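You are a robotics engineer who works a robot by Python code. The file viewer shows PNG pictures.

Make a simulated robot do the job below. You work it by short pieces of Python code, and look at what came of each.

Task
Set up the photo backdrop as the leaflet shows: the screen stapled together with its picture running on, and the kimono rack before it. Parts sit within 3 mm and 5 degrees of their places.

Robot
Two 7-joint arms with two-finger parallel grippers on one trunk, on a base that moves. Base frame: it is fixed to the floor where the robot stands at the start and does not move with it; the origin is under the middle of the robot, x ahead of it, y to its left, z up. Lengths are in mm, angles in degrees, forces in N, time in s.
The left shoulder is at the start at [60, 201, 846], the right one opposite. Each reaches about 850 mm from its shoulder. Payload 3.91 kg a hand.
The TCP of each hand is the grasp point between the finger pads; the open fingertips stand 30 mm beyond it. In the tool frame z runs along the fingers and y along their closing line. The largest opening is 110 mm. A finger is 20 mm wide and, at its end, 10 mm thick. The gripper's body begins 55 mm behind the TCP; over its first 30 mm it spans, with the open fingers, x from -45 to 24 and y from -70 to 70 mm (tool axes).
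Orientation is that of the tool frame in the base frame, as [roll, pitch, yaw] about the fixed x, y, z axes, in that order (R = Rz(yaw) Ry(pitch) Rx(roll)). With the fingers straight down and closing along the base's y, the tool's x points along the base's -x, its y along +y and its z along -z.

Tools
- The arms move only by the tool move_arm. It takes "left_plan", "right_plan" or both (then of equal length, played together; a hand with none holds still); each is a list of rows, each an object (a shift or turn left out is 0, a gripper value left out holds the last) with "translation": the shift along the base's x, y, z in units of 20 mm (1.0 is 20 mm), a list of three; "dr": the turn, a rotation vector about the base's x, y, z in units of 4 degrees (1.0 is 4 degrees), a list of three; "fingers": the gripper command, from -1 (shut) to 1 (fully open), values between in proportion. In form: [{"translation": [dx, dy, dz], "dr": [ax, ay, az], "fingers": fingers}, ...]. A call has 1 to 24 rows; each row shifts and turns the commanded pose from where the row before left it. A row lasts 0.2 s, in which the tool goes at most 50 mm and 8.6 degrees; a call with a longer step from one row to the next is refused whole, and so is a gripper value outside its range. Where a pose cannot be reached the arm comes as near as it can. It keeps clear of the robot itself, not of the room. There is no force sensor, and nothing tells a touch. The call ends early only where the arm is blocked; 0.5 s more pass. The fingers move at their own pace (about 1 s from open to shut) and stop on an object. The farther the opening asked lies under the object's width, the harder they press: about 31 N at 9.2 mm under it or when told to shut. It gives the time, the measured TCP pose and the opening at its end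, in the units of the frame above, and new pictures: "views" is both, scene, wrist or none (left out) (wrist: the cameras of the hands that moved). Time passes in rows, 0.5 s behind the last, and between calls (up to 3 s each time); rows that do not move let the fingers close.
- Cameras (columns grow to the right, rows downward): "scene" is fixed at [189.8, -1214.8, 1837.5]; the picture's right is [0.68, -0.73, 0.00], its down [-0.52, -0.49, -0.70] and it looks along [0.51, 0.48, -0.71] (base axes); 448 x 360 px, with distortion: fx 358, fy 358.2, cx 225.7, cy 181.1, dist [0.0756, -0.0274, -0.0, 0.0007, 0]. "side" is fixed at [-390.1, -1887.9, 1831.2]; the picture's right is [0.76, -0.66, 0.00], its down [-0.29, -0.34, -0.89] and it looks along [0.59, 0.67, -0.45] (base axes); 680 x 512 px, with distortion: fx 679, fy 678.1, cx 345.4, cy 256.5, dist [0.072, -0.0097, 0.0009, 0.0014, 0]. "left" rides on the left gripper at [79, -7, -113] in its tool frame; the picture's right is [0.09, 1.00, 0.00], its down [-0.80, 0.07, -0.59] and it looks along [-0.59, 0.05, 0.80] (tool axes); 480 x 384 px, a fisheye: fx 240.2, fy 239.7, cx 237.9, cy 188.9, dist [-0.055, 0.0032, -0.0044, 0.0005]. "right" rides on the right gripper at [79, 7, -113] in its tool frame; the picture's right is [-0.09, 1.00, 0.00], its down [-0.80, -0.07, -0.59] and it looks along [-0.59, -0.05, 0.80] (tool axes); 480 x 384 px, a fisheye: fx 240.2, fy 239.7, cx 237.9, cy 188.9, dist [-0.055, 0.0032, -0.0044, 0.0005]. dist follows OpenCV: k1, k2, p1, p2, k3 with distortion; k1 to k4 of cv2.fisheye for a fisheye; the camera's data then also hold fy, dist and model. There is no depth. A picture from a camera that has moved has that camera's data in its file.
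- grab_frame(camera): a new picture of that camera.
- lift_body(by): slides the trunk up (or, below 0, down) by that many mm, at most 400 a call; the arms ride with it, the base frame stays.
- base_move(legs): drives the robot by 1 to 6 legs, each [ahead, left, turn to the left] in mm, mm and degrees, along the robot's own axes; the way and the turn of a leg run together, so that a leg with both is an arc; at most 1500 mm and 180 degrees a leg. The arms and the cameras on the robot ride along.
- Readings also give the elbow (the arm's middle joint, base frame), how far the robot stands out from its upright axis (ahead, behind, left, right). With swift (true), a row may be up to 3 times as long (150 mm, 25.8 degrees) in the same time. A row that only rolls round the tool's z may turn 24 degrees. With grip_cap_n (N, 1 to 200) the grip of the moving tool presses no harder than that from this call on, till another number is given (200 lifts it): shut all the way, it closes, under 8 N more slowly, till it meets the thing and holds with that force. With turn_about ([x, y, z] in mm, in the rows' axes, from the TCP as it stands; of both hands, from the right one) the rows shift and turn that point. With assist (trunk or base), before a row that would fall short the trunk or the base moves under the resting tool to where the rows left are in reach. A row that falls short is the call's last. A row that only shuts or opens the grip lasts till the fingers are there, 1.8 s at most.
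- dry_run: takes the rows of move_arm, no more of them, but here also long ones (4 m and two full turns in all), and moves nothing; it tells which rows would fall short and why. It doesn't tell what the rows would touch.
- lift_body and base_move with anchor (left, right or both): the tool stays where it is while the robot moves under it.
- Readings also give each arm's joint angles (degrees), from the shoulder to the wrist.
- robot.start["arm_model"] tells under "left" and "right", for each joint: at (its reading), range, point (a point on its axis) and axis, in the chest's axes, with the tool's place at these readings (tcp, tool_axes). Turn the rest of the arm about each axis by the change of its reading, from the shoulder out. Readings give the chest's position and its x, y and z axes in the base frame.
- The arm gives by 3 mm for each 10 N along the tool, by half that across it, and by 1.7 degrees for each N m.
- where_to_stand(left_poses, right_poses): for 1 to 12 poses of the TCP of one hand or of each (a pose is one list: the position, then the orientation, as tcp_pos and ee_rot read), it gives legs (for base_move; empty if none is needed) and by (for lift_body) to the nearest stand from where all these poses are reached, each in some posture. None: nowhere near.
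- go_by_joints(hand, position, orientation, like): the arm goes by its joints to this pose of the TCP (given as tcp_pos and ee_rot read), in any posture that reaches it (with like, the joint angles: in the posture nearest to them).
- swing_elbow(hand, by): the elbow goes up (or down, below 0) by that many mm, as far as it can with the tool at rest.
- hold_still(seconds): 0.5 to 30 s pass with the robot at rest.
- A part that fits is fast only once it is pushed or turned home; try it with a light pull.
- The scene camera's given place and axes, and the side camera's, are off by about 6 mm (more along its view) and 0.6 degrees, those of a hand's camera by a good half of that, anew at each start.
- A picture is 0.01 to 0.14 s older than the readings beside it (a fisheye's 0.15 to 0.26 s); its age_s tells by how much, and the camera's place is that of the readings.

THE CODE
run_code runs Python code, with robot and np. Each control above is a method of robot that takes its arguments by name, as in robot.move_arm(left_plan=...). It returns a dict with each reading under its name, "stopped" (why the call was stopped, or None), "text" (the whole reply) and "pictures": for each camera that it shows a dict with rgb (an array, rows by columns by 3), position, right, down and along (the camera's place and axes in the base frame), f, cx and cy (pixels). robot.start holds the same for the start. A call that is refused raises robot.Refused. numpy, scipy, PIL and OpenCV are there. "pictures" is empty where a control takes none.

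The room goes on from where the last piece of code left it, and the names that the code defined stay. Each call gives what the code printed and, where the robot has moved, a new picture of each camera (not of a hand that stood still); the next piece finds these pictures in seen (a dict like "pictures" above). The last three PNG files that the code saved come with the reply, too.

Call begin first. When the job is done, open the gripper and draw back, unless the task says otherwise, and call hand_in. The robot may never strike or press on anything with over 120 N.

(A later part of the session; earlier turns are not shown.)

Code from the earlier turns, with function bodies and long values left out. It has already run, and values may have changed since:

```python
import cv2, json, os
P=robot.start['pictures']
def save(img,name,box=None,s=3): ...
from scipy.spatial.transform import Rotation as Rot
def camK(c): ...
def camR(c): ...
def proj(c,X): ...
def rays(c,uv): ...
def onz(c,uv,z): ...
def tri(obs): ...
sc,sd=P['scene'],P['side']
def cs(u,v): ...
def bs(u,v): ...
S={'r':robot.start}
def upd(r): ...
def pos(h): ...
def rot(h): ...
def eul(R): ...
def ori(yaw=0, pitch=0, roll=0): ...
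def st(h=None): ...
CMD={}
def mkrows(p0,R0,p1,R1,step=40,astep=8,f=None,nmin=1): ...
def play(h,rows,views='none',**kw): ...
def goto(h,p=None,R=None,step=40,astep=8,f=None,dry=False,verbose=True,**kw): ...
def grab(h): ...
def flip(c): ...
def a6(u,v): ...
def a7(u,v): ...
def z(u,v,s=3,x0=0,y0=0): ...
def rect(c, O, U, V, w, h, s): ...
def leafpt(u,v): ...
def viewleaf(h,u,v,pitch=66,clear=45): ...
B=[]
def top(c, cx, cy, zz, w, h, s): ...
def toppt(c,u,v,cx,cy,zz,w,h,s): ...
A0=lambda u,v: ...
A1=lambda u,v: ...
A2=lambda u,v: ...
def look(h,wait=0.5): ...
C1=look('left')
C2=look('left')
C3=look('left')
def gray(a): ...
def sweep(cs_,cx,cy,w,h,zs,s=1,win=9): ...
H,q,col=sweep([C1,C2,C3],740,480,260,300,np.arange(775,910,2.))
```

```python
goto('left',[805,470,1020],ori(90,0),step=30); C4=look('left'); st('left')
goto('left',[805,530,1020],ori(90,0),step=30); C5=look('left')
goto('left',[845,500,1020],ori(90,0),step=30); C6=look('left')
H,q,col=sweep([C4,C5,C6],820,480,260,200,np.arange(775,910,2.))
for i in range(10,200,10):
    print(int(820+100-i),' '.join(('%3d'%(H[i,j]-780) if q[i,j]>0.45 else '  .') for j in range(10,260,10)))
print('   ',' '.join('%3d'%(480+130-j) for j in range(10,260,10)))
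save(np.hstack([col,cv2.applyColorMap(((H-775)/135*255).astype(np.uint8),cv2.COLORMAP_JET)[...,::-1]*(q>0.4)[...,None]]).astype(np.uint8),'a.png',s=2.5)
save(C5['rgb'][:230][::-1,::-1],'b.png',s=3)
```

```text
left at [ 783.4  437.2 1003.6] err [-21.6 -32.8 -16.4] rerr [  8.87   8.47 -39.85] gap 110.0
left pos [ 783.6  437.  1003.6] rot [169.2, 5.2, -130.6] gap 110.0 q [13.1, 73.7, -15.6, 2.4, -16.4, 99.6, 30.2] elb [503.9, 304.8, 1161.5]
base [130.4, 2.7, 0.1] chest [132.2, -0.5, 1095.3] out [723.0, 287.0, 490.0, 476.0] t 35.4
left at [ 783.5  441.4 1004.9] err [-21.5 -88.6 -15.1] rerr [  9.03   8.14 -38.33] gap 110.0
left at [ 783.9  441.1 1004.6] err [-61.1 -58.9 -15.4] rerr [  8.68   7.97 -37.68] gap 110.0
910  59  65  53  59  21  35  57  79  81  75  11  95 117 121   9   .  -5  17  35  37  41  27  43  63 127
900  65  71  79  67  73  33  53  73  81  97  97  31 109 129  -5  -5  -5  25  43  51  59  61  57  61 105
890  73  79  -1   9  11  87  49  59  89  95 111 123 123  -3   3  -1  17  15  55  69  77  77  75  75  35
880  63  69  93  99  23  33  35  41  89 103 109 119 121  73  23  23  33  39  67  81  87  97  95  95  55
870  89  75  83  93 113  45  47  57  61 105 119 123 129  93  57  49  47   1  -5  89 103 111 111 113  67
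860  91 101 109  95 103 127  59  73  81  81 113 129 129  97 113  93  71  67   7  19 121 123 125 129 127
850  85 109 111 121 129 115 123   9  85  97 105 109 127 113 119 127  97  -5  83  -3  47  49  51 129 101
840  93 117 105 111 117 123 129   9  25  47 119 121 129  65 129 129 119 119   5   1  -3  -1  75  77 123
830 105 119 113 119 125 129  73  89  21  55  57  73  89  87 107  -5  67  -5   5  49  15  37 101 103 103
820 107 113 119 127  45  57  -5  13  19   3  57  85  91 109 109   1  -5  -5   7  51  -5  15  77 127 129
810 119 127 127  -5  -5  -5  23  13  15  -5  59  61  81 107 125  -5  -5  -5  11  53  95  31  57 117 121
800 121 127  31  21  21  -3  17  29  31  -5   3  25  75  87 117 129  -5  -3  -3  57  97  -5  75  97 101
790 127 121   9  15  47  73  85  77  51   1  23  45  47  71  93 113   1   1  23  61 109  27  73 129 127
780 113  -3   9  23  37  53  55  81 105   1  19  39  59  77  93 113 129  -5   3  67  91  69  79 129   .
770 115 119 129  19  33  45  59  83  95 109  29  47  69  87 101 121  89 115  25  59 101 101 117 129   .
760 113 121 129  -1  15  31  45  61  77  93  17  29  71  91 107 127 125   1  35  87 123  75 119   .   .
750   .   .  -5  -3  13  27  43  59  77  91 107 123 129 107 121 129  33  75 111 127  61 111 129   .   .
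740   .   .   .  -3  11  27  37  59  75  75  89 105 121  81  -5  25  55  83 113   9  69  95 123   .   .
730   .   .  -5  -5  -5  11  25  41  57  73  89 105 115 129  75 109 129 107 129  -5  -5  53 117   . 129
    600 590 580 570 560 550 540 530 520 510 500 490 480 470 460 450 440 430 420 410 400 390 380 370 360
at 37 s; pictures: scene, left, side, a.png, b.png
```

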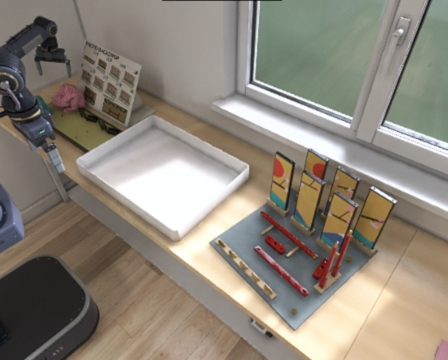

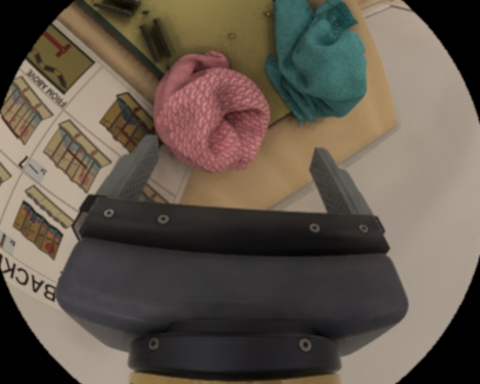

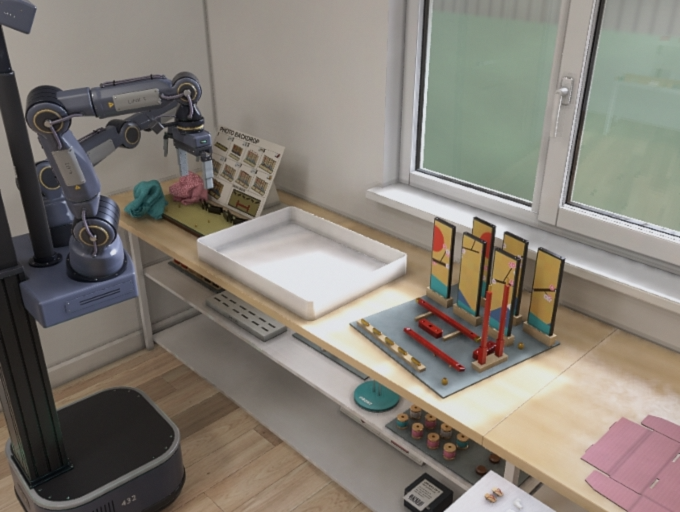

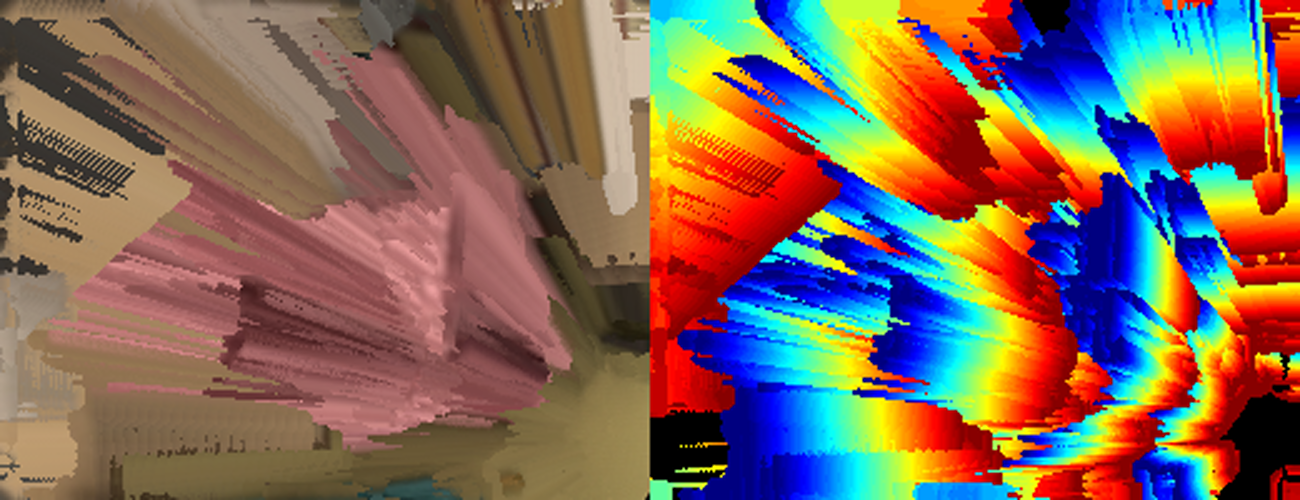

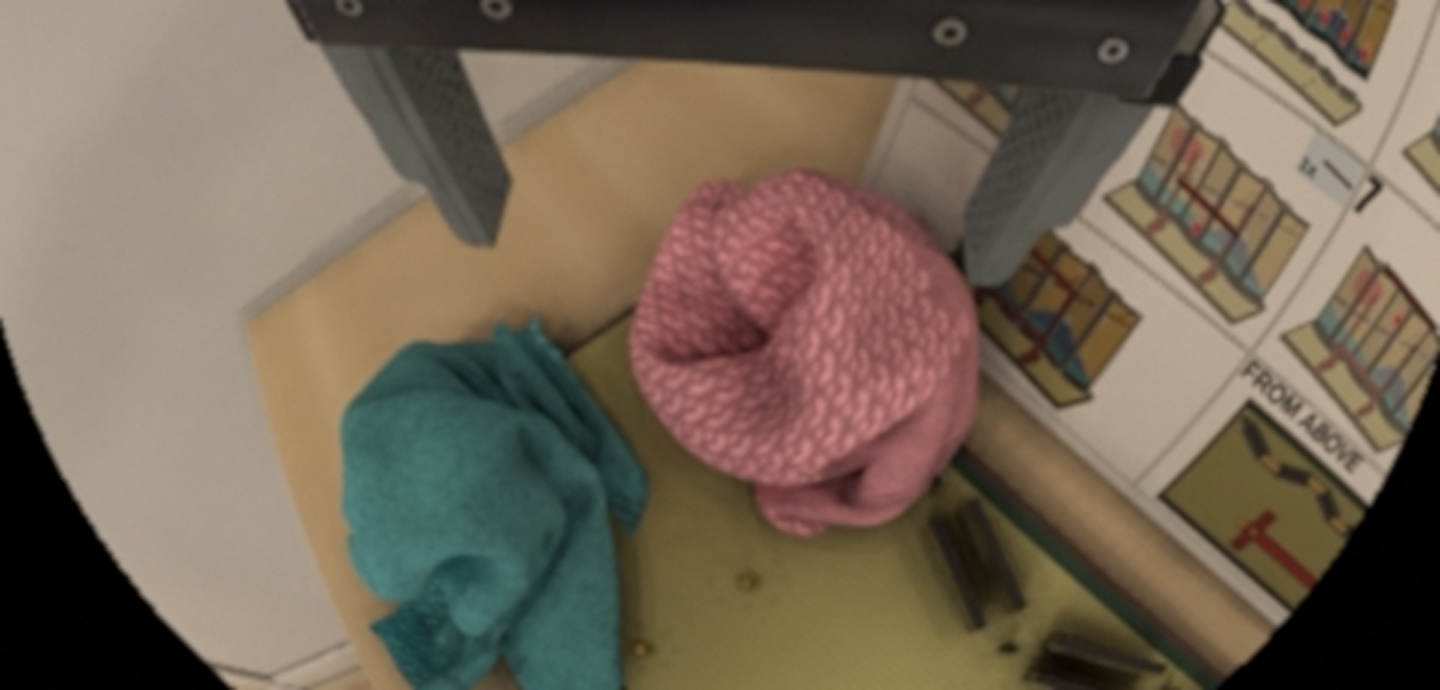

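```python
goto('left',[620,300,1080],ori(0,0),step=30); st('left'); C7=look('left')
goto('left',[520,200,1150],ori(0,0),step=30); C8=look('left'); R0=look('right')
save(C7['rgb'][:230],'a.png',s=3); save(C8['rgb'][:230],'b.png',s=3); save(R0['rgb'][:230],'c.png',s=3)
```

```text
left at [ 618.4  299.3 1078. ] err [-1.6 -0.7 -2. ] rerr [-0.1  0.1  0. ] gap 110.0
left pos [ 618.4  299.3 1078. ] rot [-179.9, -0.1, -180.0] gap 110.0 q [1.7, 23.2, -2.4, 85.6, -20.0, 71.0, 2.5] elb [323.4, 312.9, 1388.5]
base [130.4, 2.7, 0.1] chest [131.3, 0.0, 1095.6] out [534.0, 287.0, 373.0, 476.0] t 39.7
left at [ 519.9  198.6 1153.5] err [-0.1 -1.4  3.5] rerr [-0. -0.  0.] gap 110.0
at 43 s; pictures: scene, left, side, a.png, b.png, c.png
```

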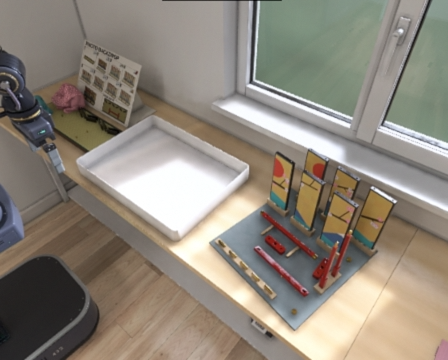

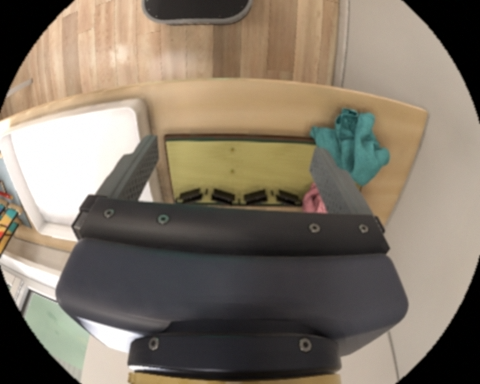

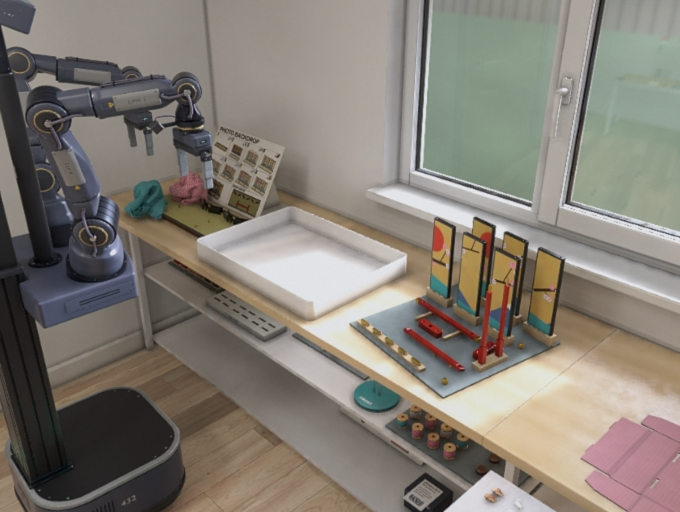

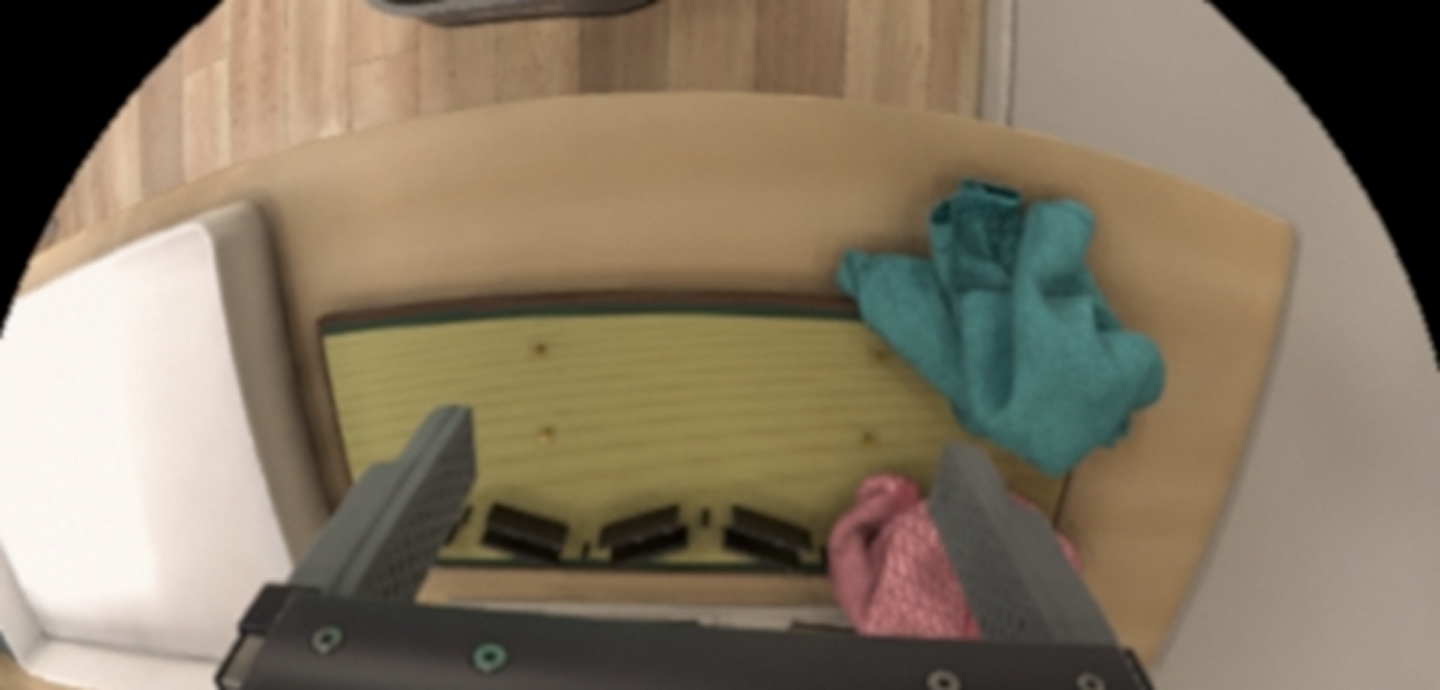

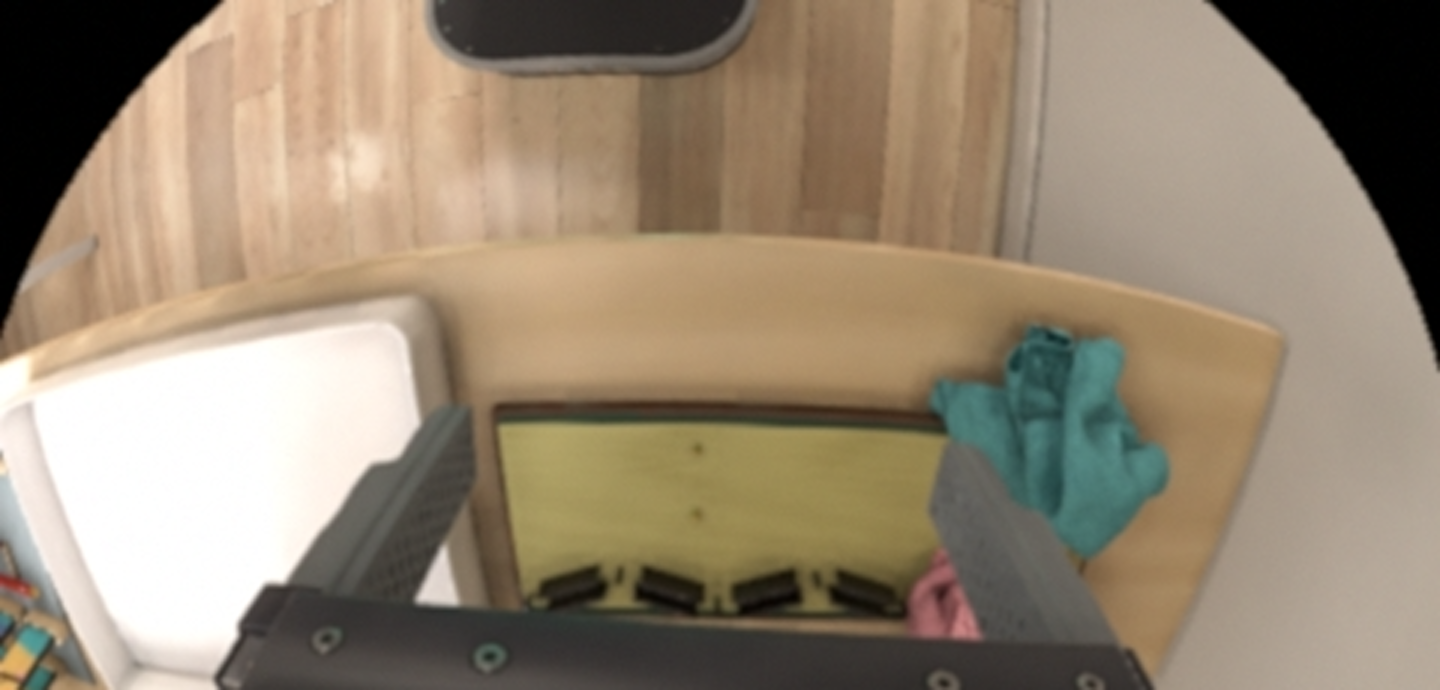

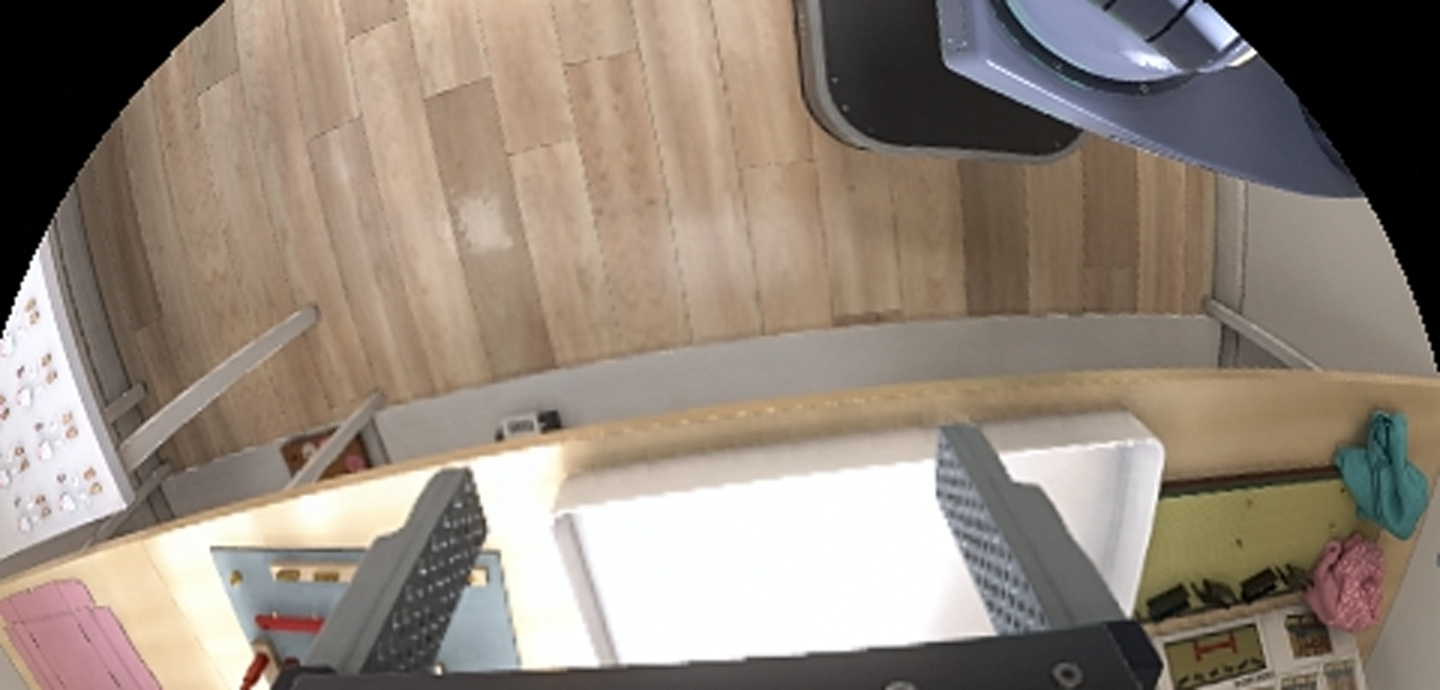

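```python
print('table edge',onz(C7,[z(300,145),z(700,90),z(1290,225)],780))
print('table edge R',onz(R0,[z(20,578),z(300,488),z(700,410),z(1100,370)],780))
print('wall floor',onz(C7,[z(985,50)],0), 'wall at table',onz(C7,[z(1200,600)],780))
print('legs',onz(R0,[z(1207,305),z(378,396),z(315,312),z(142,388)],0))
print('shelf front z=100',onz(R0,[z(385,410),z(800,330),z(1210,318)],100))
print('trolley',tri([(R0,z(135,505)),(sd,(492,471))]))
print('base',onz(C8,[z(428,10),z(590,72),z(757,5)],280),onz(R0,[z(803,20),z(950,160)],280))
print('carriage',tri([(R0,z(945,70)),(P['right'],(317,22))]) if 0 else '')
sd2=seen['side']; sc2=seen['scene']
print('carr FR top',onz(R0,[z(945,62)],830),onz(sd2,[(42,297),(131,264)],830))
```

```text
table edge [[540.64  31.29 780.  ]
 [522.35 280.21 780.  ]
 [496.11 705.5  780.  ]]
table edge R [[  657.22 -1646.63   780.  ]
 [  594.54  -867.36   780.  ]
 [  564.17  -433.52   780.  ]
 [  534.89   -49.71   780.  ]]
wall floor [[322.34 711.75   0.  ]] wall at table [[838.82 756.33 780.  ]]
legs [[  653.27   713.21     0.  ]
 [  777.35 -1184.43     0.  ]
 [  549.03 -1289.37     0.  ]
 [  591.95 -1944.56     0.  ]]
shelf front z=100 [[  776.73 -1119.73   100.  ]
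 [  712.38  -277.3    100.  ]
 [  657.38   646.21   100.  ]]
trolley (array([  601.35, -1238.18,   725.44]), [[-0.0, 0.2], [-0.3, 0.3]])
base [[ 256.26 -218.42  280.  ]
 [ 376.41   21.39  280.  ]
 [ 261.49  229.57  280.  ]] [[ 147.62 -259.06  280.  ]
 [ 374.23  -49.54  280.  ]]
carriage 
carr FR top [[ 259.84 -226.97  830.  ]] [[ 78.25  -6.03 830.  ]
 [362.45  22.44 830.  ]]
at 43 s; pictures: none, as the robot has not moved
```

```python
save(sd2,'a.png',(0,200,200,512),4)
print(tri([(R0,z(945,62)),(sd2,(42,297))]))
AM=robot.start['arm_model']
def fk(h,q,chest=None,heading=None,full=False):
    m=AM[h]; Rm=np.eye(3); t=np.zeros(3); pts=[]
    for a,p0,ax,qi in zip(m['at'],m['point'],m['axis'],q):
        p=Rm@np.array(p0)+t; w=Rm@np.array(ax); w/=np.linalg.norm(w); pts.append(p)
        Rj=Rot.from_rotvec(w*np.radians(qi-a)).as_matrix()
        Rm=Rj@Rm; t=Rj@(t-p)+p
    p=Rm@np.array(m['tcp'])+t; Rt=Rm@np.array(m['tool_axes']).T
    if chest is None: chest=np.array(S['r']['chest position']); C=np.array(S['r']['chest axes']).T
    else: C=Rot.from_euler('z',heading,degrees=True).as_matrix()
    if full: return C@p+chest,Rot.from_matrix(C@Rt),np.array(pts)@C.T+chest
    return C@p+chest,Rot.from_matrix(C@Rt)
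for h in ['left','right']:
    p,R_=fk(h,S['r'][h+'_joint angles']); print(p,pos(h),eul(R_),eul(rot(h)))
for h in ['left','right']:
    pp=np.array(AM[h]['point']); print(np.linalg.norm(pp[3]-pp[1]),np.linalg.norm(pp[5]-pp[3]))
print(robot.where_to_stand(right_poses=[[1040,-1050,1060,*eul(ori(90,0))],[1040,-1050,1130,*eul(ori(90,0))]])['text'])
print(robot.where_to_stand(right_poses=[[1040,-1050,1060,*eul(ori(-90,0))],[1040,-1050,1130,*eul(ori(-90,0))]])['text'])
```

```text
(array([ 151.72, -198.08,  887.72]), [[17.0, -43.0], [49.0, -0.7]])
[ 517.5   198.91 1152.61] [ 519.8  198.6 1153.5] [-179.93   -0.02 -179.95] [-180.    0. -180.]
[ 385.17 -405.31 1250.44] [ 386.6 -405.4 1250.4] [ 179.95   -0.07 -179.84] [-180.    -0.1 -179.9]
337.9871299324872 312.0118427239582
337.9411339271975 311.97009472063183
legs: [[300.0, -825.0, 0.0], [0.0, 0.0, 30.0]]
by: 0.0
legs: [[300.0, -825.0, 0.0], [0.0, 0.0, 30.0]]
by: 0.0
at 43 s; pictures: scene, side, a.png
```

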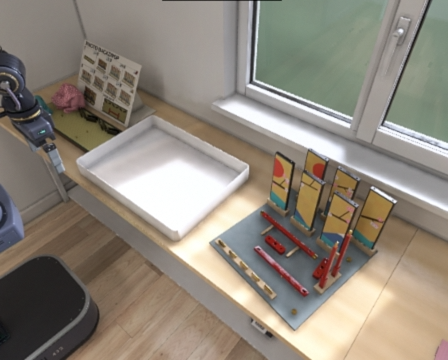

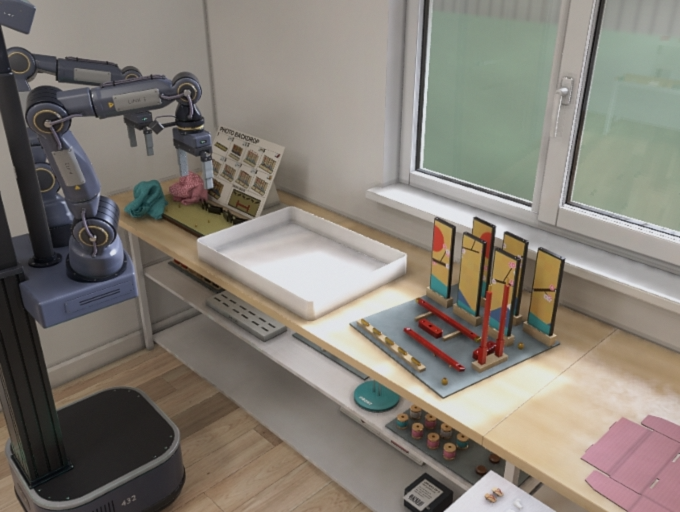

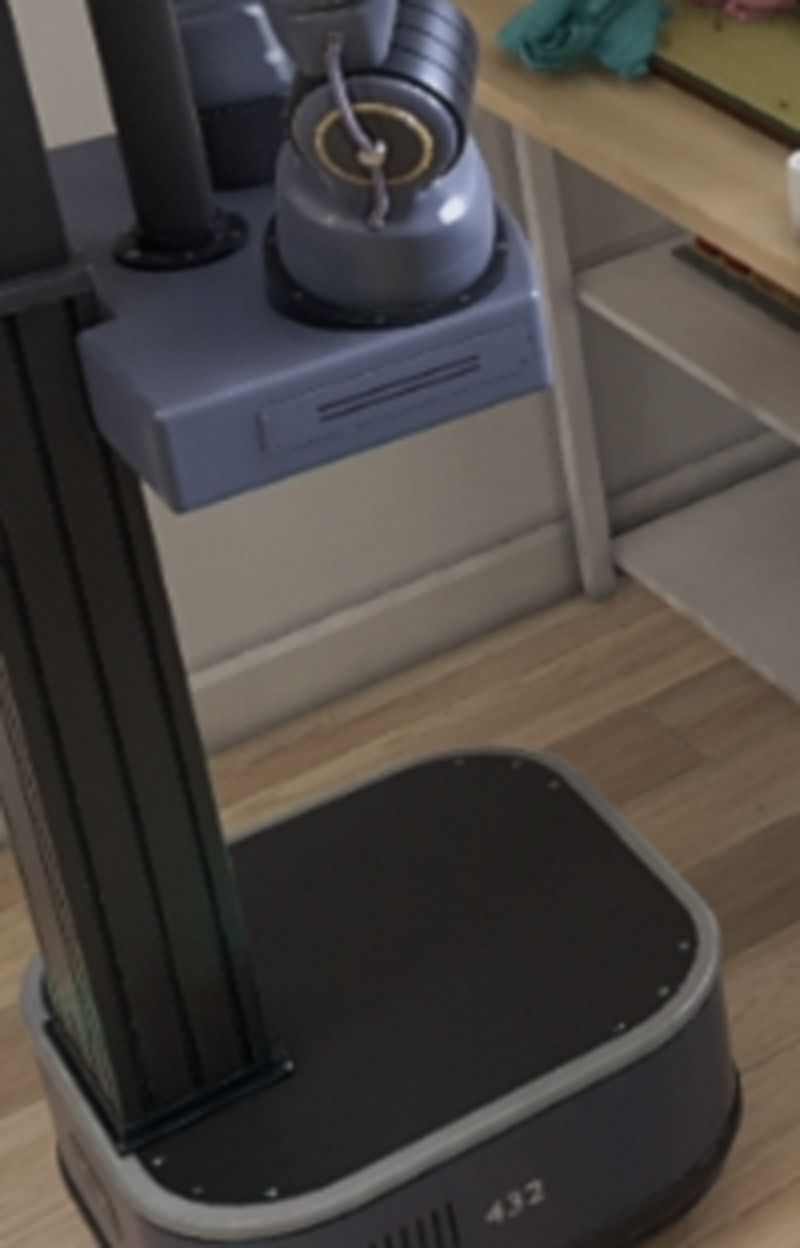

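```python
X,e=tri([(R0,z(945,62)),(sd2,z(532,292,4,0,200))]);print(X,e)
X2,e=tri([(R0,z(950,75)),(sd2,z(550,385,4,0,200))]);print(X2,e)
def ony(c,uv,y):
    v=rays(c,uv); t=(y-c['position'][1])/v[:,1]; return c['position']+v*t[:,None]
print(ony(sd2,[z(550,385,4,0,200),z(180,512,4,0,200),z(162,412,4,0,200)],X[1]))
print(onz(R0,[z(1100,150),z(1330,197)],X[2]))
```

```text
[ 262.14 -259.24  946.2 ] [[2.5, -3.9], [3.7, 0.3]]
[ 269.39 -230.98  858.08] [[0.8, -1.2], [1.3, 0.1]]
[[ 254.43 -259.24  876.42]
 [   5.15 -259.24  878.15]
 [   8.09 -259.24  951.14]]
[[ 315.74 -160.65  946.2 ]
 [ 300.62   78.71  946.2 ]]
at 43 s; pictures: none, as the robot has not moved
```

```python
def base_xyh(): return np.array(S['r']['robot x, y, heading'],float)
def base_to(x,y,hd=0,**kw):
    b=base_xyh(); d=Rot.from_euler('z',-b[2],degrees=True).apply([x-b[0],y-b[1],0])
    legs=[[float(d[0]),float(d[1]),0]]
    if abs(hd-b[2])>0.7: legs.append([0,0,float(hd-b[2])])
    r=upd(robot.base_move(legs=legs,**kw)); CMD.clear(); print('base',base_xyh(),'chest',r['chest position']); return r
class Short(Exception): pass
def cmd(h):
    if h not in CMD: CMD[h]=dict(p=pos(h),R=rot(h),n=1)
    return CMD[h]
def learn(h,p=None,R=None):
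    c=cmd(h); c['n']=min(c['n']+1,8); k=1/c['n']
    p=pos(h) if p is None else p; R=rot(h) if R is None else R
    c['p']=c['p']+k*(p-c['p']); c['R']=Rot.from_rotvec(k*(R*c['R'].inv()).as_rotvec())*c['R']
def go(h,p=None,R=None,d=None,step=35,astep=8,f=None,free=True,verbose=True,tol=6,nmin=1,**kw):
    c=cmd(h); p0,R0_=c['p'].copy(),c['R']
    p=p0.copy() if p is None else np.array(p,float)
    if d is not None: p=p+np.array(d,float)
    R=R0_ if R is None else R
    r=play(h,mkrows(p0,R0_,p,R,step,astep,f,nmin),**kw)
    c['p'],c['R']=p,R
    e=pos(h)-p; er=(rot(h)*R.inv()).as_rotvec(degrees=True)
    if verbose: print(h,'cmd',p,'err',e,'rerr',er,'gap',r[h+'_finger_gap'],'q4',r[h+'_joint angles'][3])
    if r.get('stopped') or (free and (np.linalg.norm(e)>tol or np.linalg.norm(er)>3)):
        print(r['text']); CMD.pop(h); raise Short()
    if free: learn(h)
    return e
def fing(mm): return float(np.clip(mm/55-1,-1,1))
def grip(h,mm,**kw):
    r=upd(robot.move_arm(**{h+'_plan':[{'fingers':fing(mm)}]},**kw)); return r[h+'_finger_gap']
base_to(280,200); st()
go('left',[790,470,1020],ori(90,0)); C4=look('left'); st('left')
go('left',[790,520,1020],ori(90,0)); C5=look('left')
go('left',[830,500,1020],ori(90,0)); C6=look('left')
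H,q,col=sweep([C4,C5,C6],820,480,260,200,np.arange(775,910,2.))
for i in range(10,200,10):
    print(int(820+100-i),' '.join(('%3d'%(H[i,j]-780) if q[i,j]>0.45 else '  .') for j in range(10,260,10)))
print('   ',' '.join('%3d'%(480+130-j) for j in range(10,260,10)))
save(np.hstack([col,cv2.applyColorMap(((H-775)/135*255).astype(np.uint8),cv2.COLORMAP_JET)[...,::-1]*(q>0.4)[...,None]]).astype(np.uint8),'a.png',s=2.5)
save(C5['rgb'][:230][::-1,::-1],'b.png',s=3)
```

```text
base [278.6 195.6   0.2] chest [281.9, 198.1, 1095.4]
left pos [ 669.6  396.6 1151.6] rot [-180.0, 0.0, -180.0] gap 110.0 q [-12.2, 7.2, 4.0, 99.6, -20.0, 79.6, 20.9] elb [380.1, 504.4, 1413.4]
right pos [ 536.9 -208.3 1250.5] rot [-180.0, -0.1, -179.9] gap 110.1 q [31.0, -16.4, 7.5, 90.7, -16.3, 97.1, -26.9] elb [259.4, -67.8, 1415.7]
base [278.6, 195.6, 0.2] chest [281.9, 198.1, 1095.4] out [438.0, 287.0, 378.0, 476.0] t 45.5
left cmd [ 790.  470. 1020.] err [ 1.5 -0.8 -0.7] rerr [ 0.2 -0.2  0.4] gap 110.0 q4 87.0
left pos [ 791.1  469.3 1019.4] rot [-179.8, 0.0, -89.9] gap 110.0 q [-7.4, 31.3, -14.6, 87.1, -14.2, 61.0, 91.7] elb [513.3, 476.2, 1371.1]
base [278.5, 195.5, 0.2] chest [282.0, 197.9, 1095.4] out [580.0, 287.0, 335.0, 477.0] t 48.8
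left cmd [ 790.  520. 1020.] err [-1.4 -0.3  0.9] rerr [-0.  -0.1 -0.4] gap 110.0 q4 84.7
left cmd [ 830.  500. 1020.] err [-0.9 -0.8 -0.9] rerr [-0.1  0.1  0.2] gap 110.0 q4 75.5
910   .   .   .   .   .   .   .   .  87  89  83  85  51  47  75  75  75  73  71  73  75  31  27   .   .
900   .   .   .   .   .   .  35  37  61  27  33  37  29  31  45  33  33  33  31  31  29  27  25   .   .
890   .   .   .   .   .   .  47  13  23  29  37  45  51   .  43  41  33  29  23  13  13  13   9   .   .
880   .   .   .   .   .   .  13  19   .   .   .   .   .   .  55  57  29  21  19  17   3   3   3   .   .
870   .   .  -5   1  13  17   .  35   .   .   .   .   .   .   .  63  57   . 101   7   9  11   .   .   .
860  -5  -5   3   .   .   .   .   .   .   .   .   .  93  97   .  81  73   . 105  99  17  17   .   .   .
850  -1   5   .  21  31   .   .   .   .   . 107 109 107 105   .   .   .  79   .   .  17   1   .   .   .
840   .   .   .  29  35   .   .   .   . 109 111  45  45   .   .   .  85  87   .   .  15  15   5   .   .
830   .   .  39  39  41  51  67   .   .   . 115 119 121   .   .   .   .  89  87   .   .  17  11   .   .
820   .   .  37  43  45   .   .   .   .   .   .   . 121 119 119   .   .  93   .  71   .   .   .   .   .
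810   .   .   .  43  51  55   .   .  85  91  83  71  61   .   .   .   .  95  89  71  51   .   .   .   .
800   .   .   .  43  47  53  57   .   .  81  75  63  59  63   .   .   .   .   .   .  53  27   .   .   .
790   .  11  25  37  47  51  51  53   .   .  55  59  53  59  65   .   .   .   .  59  35  25   .   .   .
780   .   .   .   .  47  49  47  47  51  53  55  51  59  61  65  67  71   .   .  51  27  23   .   .   .
770   .   .   .   .  33  39  43  47  55  55  57  57  61  67  65  65  67   .   .  17  17   9   .   .   .
760   .   .   .   .   .   .   .  47  53  57  59  61  67  67  65  63  65   .   .   5   1   .   .   .   .
750   .   .   .  -5   1   .   .  47  53  57  61  65  65  61  61  59  57  57  15   1   .   .   .   .   .
740   .   .   .  -5  -5   3   .   .  51  51  55  59  59  55  55  53  39   .   .  19  17   .   .   .   .
730   .   .  -1   .  -5   1  21   . 115 117 115 107   .   .   .   .   .   .   .  11  11   .   .   .   .
    600 590 580 570 560 550 540 530 520 510 500 490 480 470 460 450 440 430 420 410 400 390 380 370 360
at 52 s; pictures: scene, right, left, side, a.png, b.png
```

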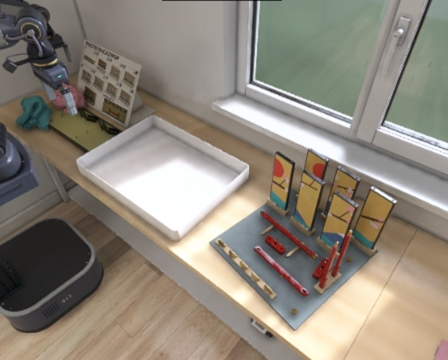

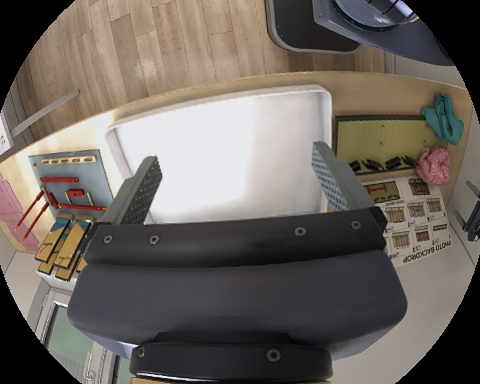

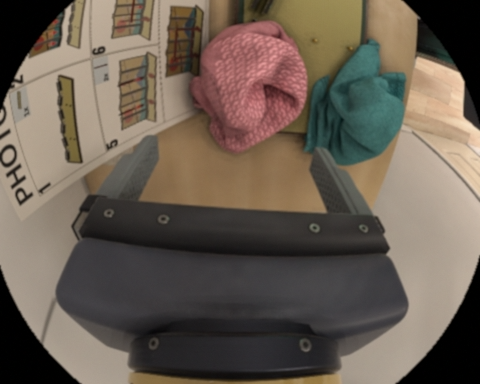

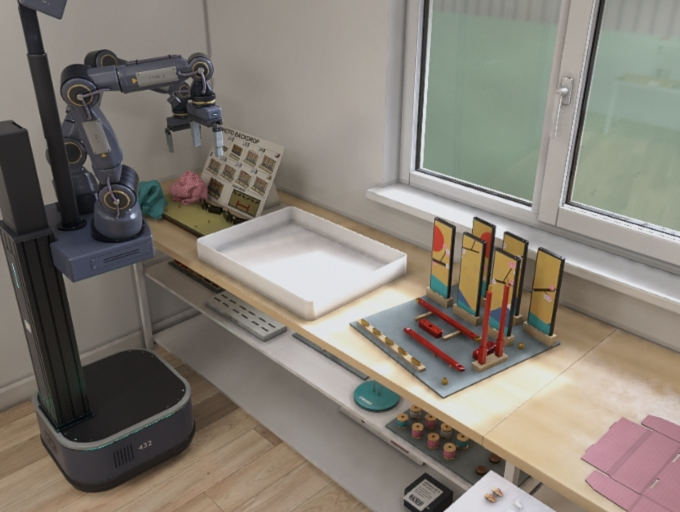

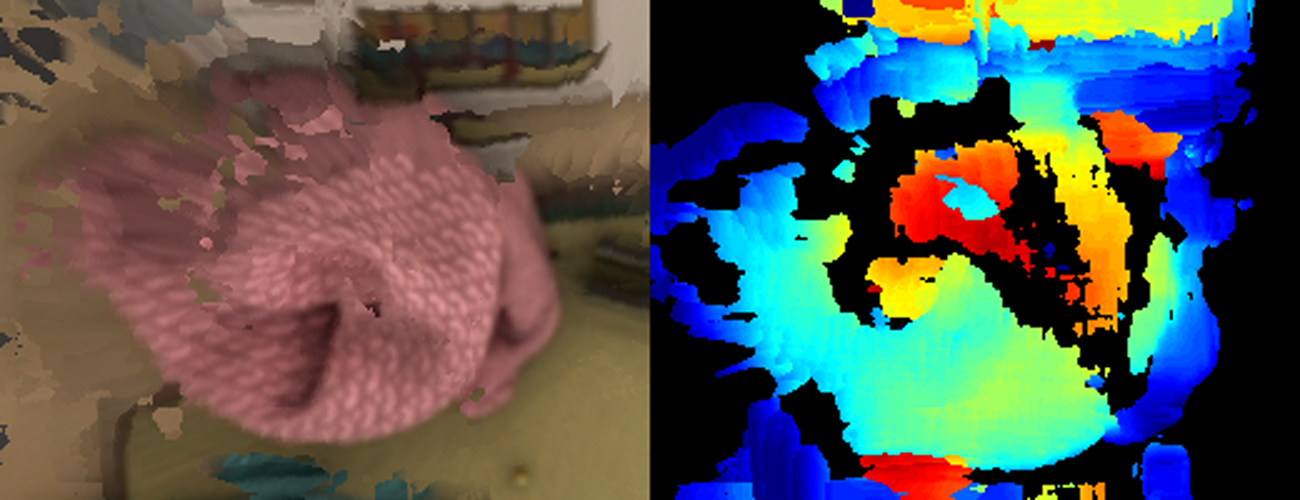

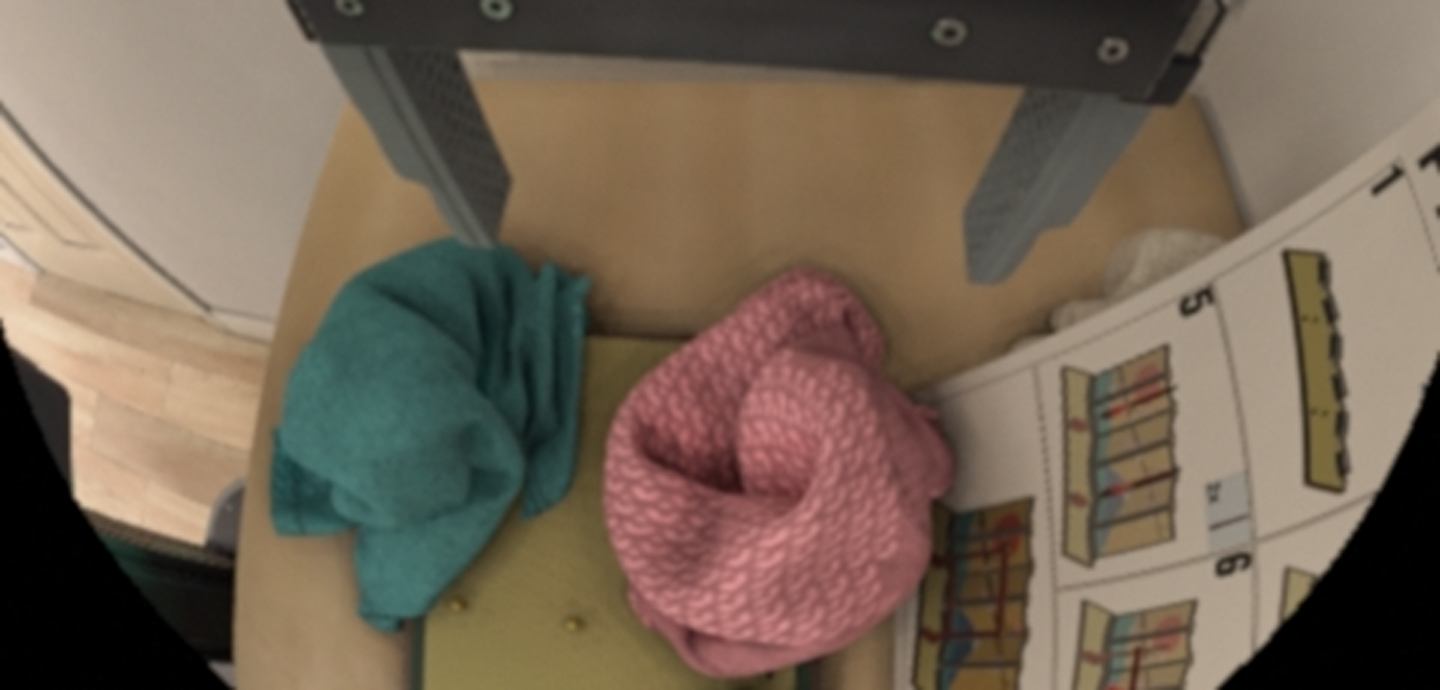

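```python
go('left',[825,480,960])
for zz in [930,910,895,885]:
    e=go('left',[825,480,zz],step=10,free=False)
    if e[2]>3: break
c=look('left'); save(c['rgb'][:260][::-1,::-1],'a.png',s=3)
```

```text
left cmd [825. 480. 960.] err [-1.2  0.6 -0.3] rerr [ 0.03 -0.02  0.15] gap 110.0 q4 81.4
left cmd [825. 480. 930.] err [-2.   0.4  1.1] rerr [-0.08 -0.02  0.02] gap 110.0 q4 82.1
left cmd [825. 480. 910.] err [-0.6 -1.9  1. ] rerr [ 0.02 -0.02  0.02] gap 110.0 q4 82.2
left cmd [825. 480. 895.] err [-0.9 -1.9  0.2] rerr [ 0.02 -0.02  0.02] gap 110.0 q4 82.5
left cmd [825. 480. 885.] err [ 0.3 -1.5  0.6] rerr [ 0.02 -0.02  0.02] gap 110.0 q4 82.4
at 57 s; pictures: scene, left, side, a.png
```

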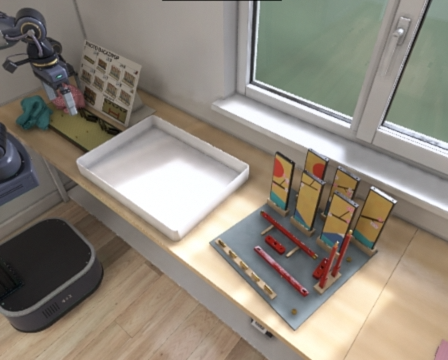

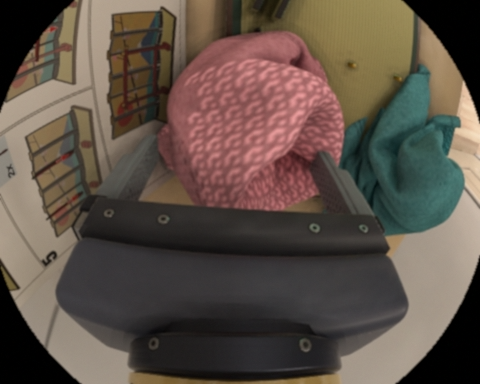

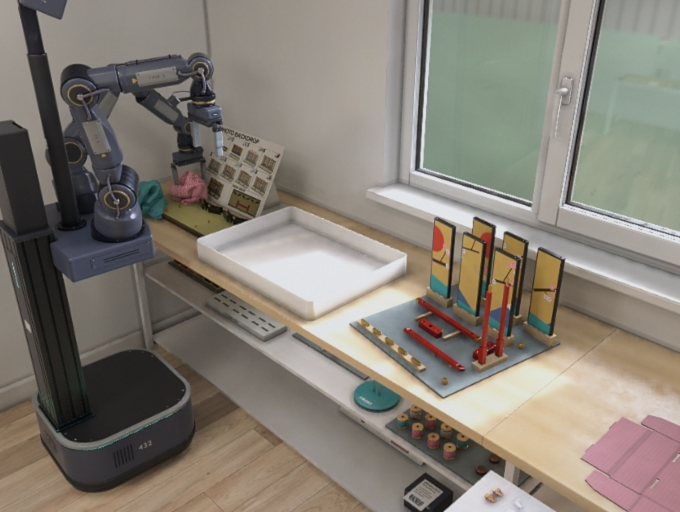

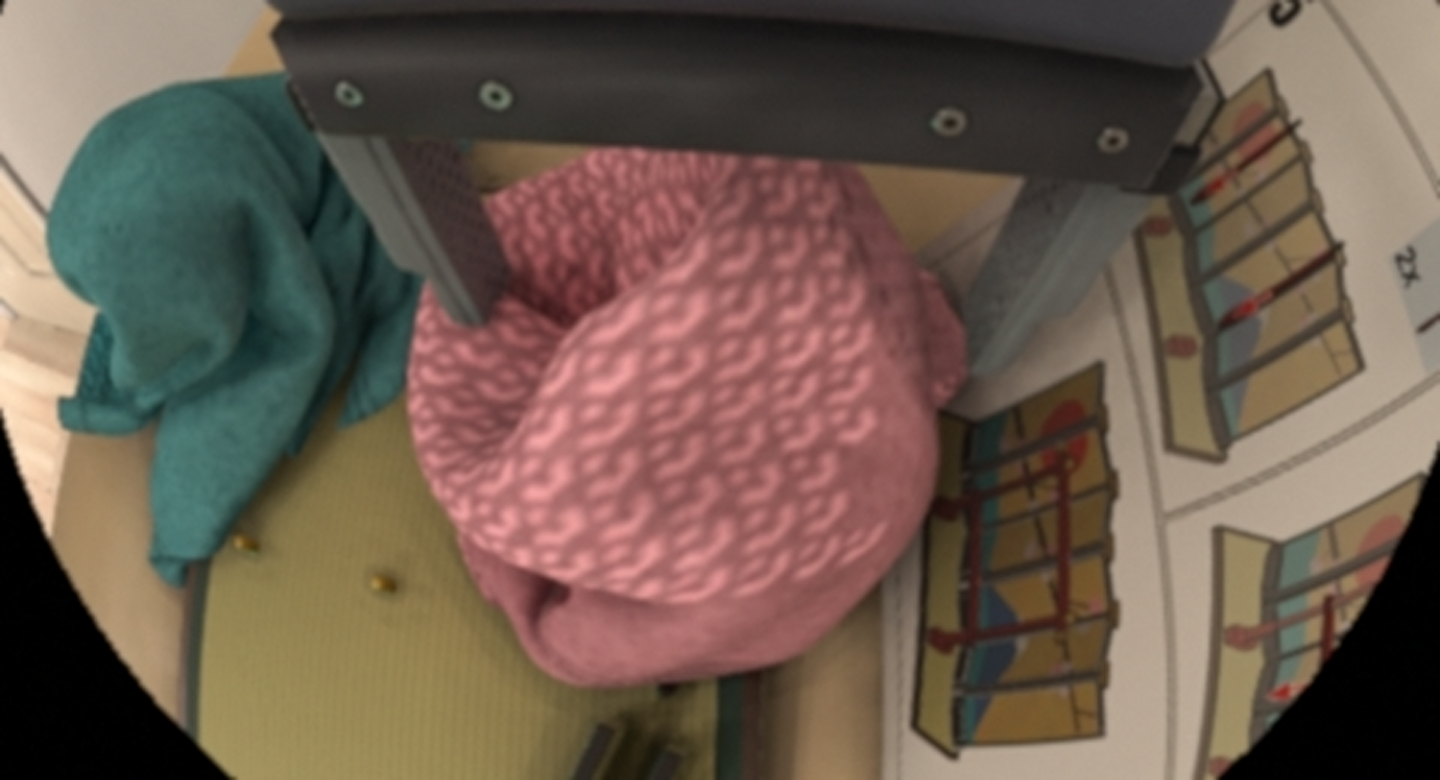

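```python
go('left',[825,480,877],step=10,free=False)
for g in [85,60,30,0]:
    gap=grip('left',g,grip_cap_n=12); print(g,gap,pos('left')-cmd('left')['p'])
    if gap>g+4: break
c=look('left'); save(c['rgb'][:260][::-1,::-1],'a.png',s=3); st('left')
```

```text
left cmd [825. 480. 877.] err [ 0.9 -1.9  0.3] rerr [ 0.02 -0.02  0.02] gap 110.0 q4 82.1
85 86.0 [-0.4 -1.6  1.7]
60 62.1 [ 0.1 -1.7  1.2]
30 29.8 [ 0.2 -1.5  0.3]
0 0.1 [ 0.  -2.  -0.2]
left pos [825.  478.  876.8] rot [179.7, -0.1, -89.8] gap 0.1 q [0.6, 50.1, -13.7, 81.7, -12.8, 46.7, 89.5] elb [598.7, 476.2, 1298.1]
base [278.5, 195.5, 0.2] chest [282.3, 197.9, 1095.6] out [602.0, 287.0, 334.0, 477.0] t 65.6
at 66 s; pictures: scene, left, side, a.png
```

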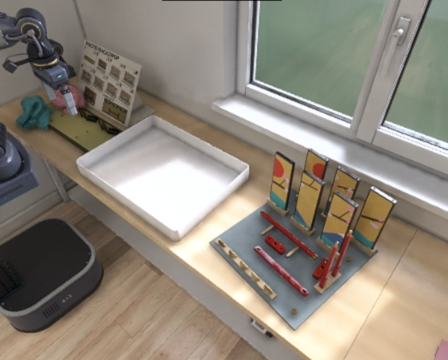

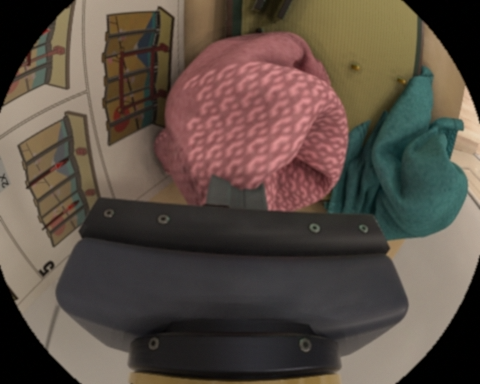

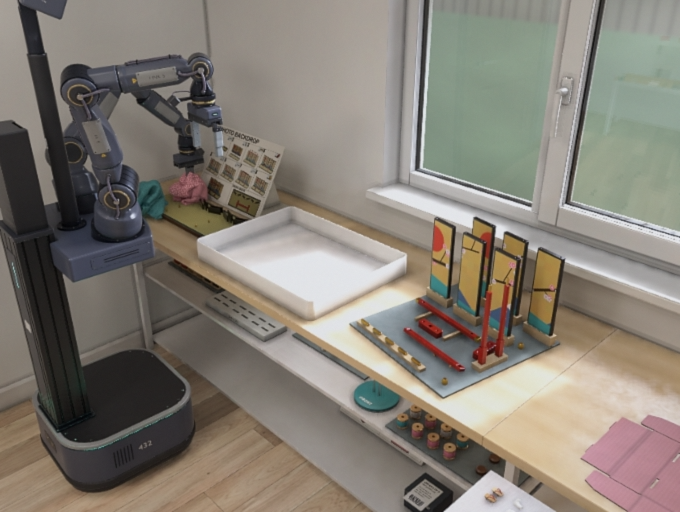

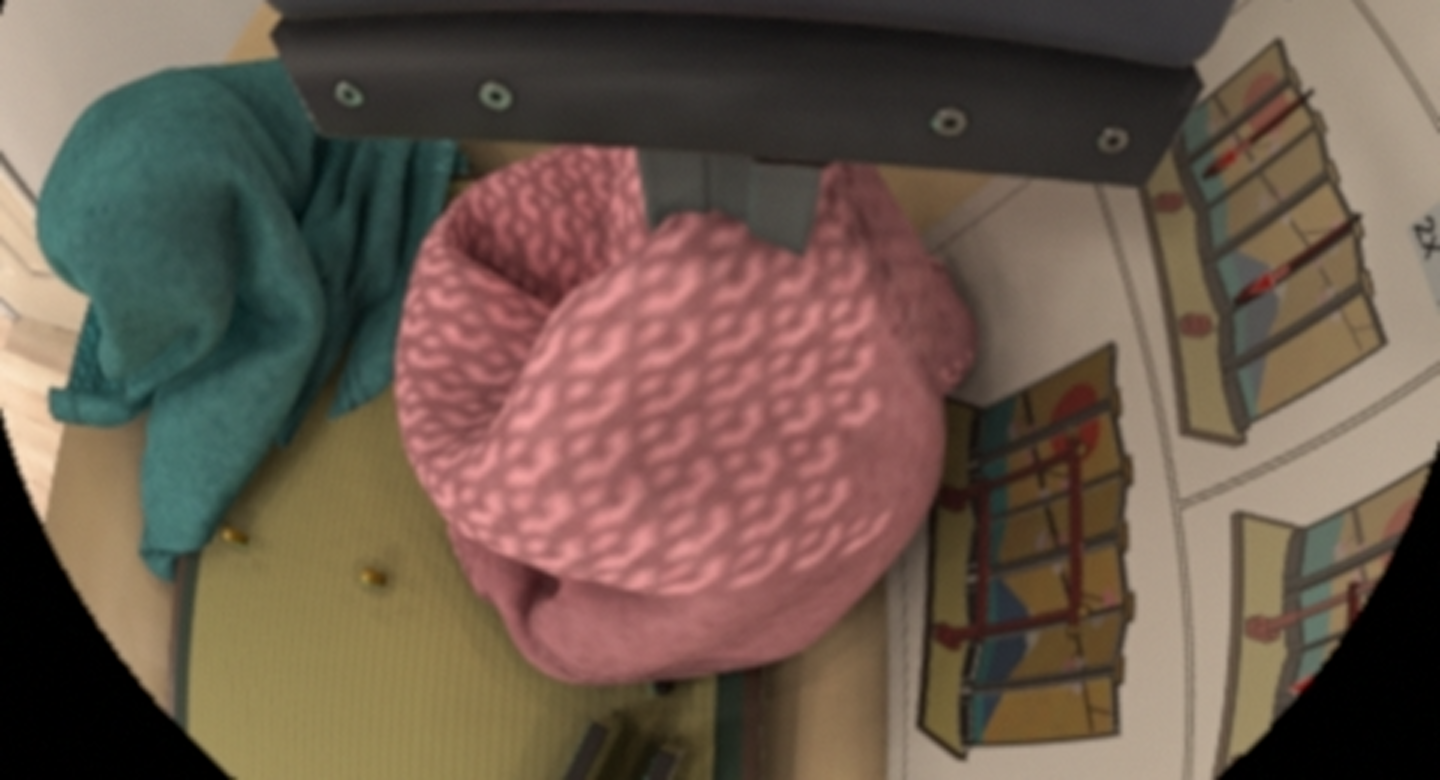

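```python
go('left',[825,480,905],step=10,free=False); c1=look('left')
grip('left',110)
for zz in [875,865,857]:
    e=go('left',[815,480,zz],step=10,free=False)
    if e[2]>3: break
c2=look('left')
for g in [85,60,30,0]:
    gap=grip('left',g,grip_cap_n=12); print(g,gap,pos('left')-cmd('left')['p'])
    if gap>g+4: break
c3=look('left')
for c,nm in zip([c1,c2,c3],'abc'): save(c['rgb'][:260][::-1,::-1],nm+'.png',s=2.5)
```

```text
left cmd [825. 480. 905.] err [ 0.  -0.9  0.1] rerr [-0.08  0.38  0.02] gap 0.1 q4 81.8
left cmd [815. 480. 875.] err [-2.2  0.2 -0.2] rerr [0.02 0.08 0.02] gap 109.7 q4 85.2
left cmd [815. 480. 865.] err [-0.3 -0.3  0.9] rerr [0.02 0.08 0.02] gap 109.7 q4 85.0
left cmd [815. 480. 857.] err [-1.5  0.8  0.1] rerr [0.02 0.08 0.02] gap 109.7 q4 84.8
85 85.9 [-2.3 -0.8  1. ]
60 61.6 [-2.  -0.5  1.2]
30 30.2 [-2.3 -0.9  1.3]
0 0.0 [-1.8 -0.5  0.6]
at 78 s; pictures: scene, left, side, a.png, b.png, c.png
```

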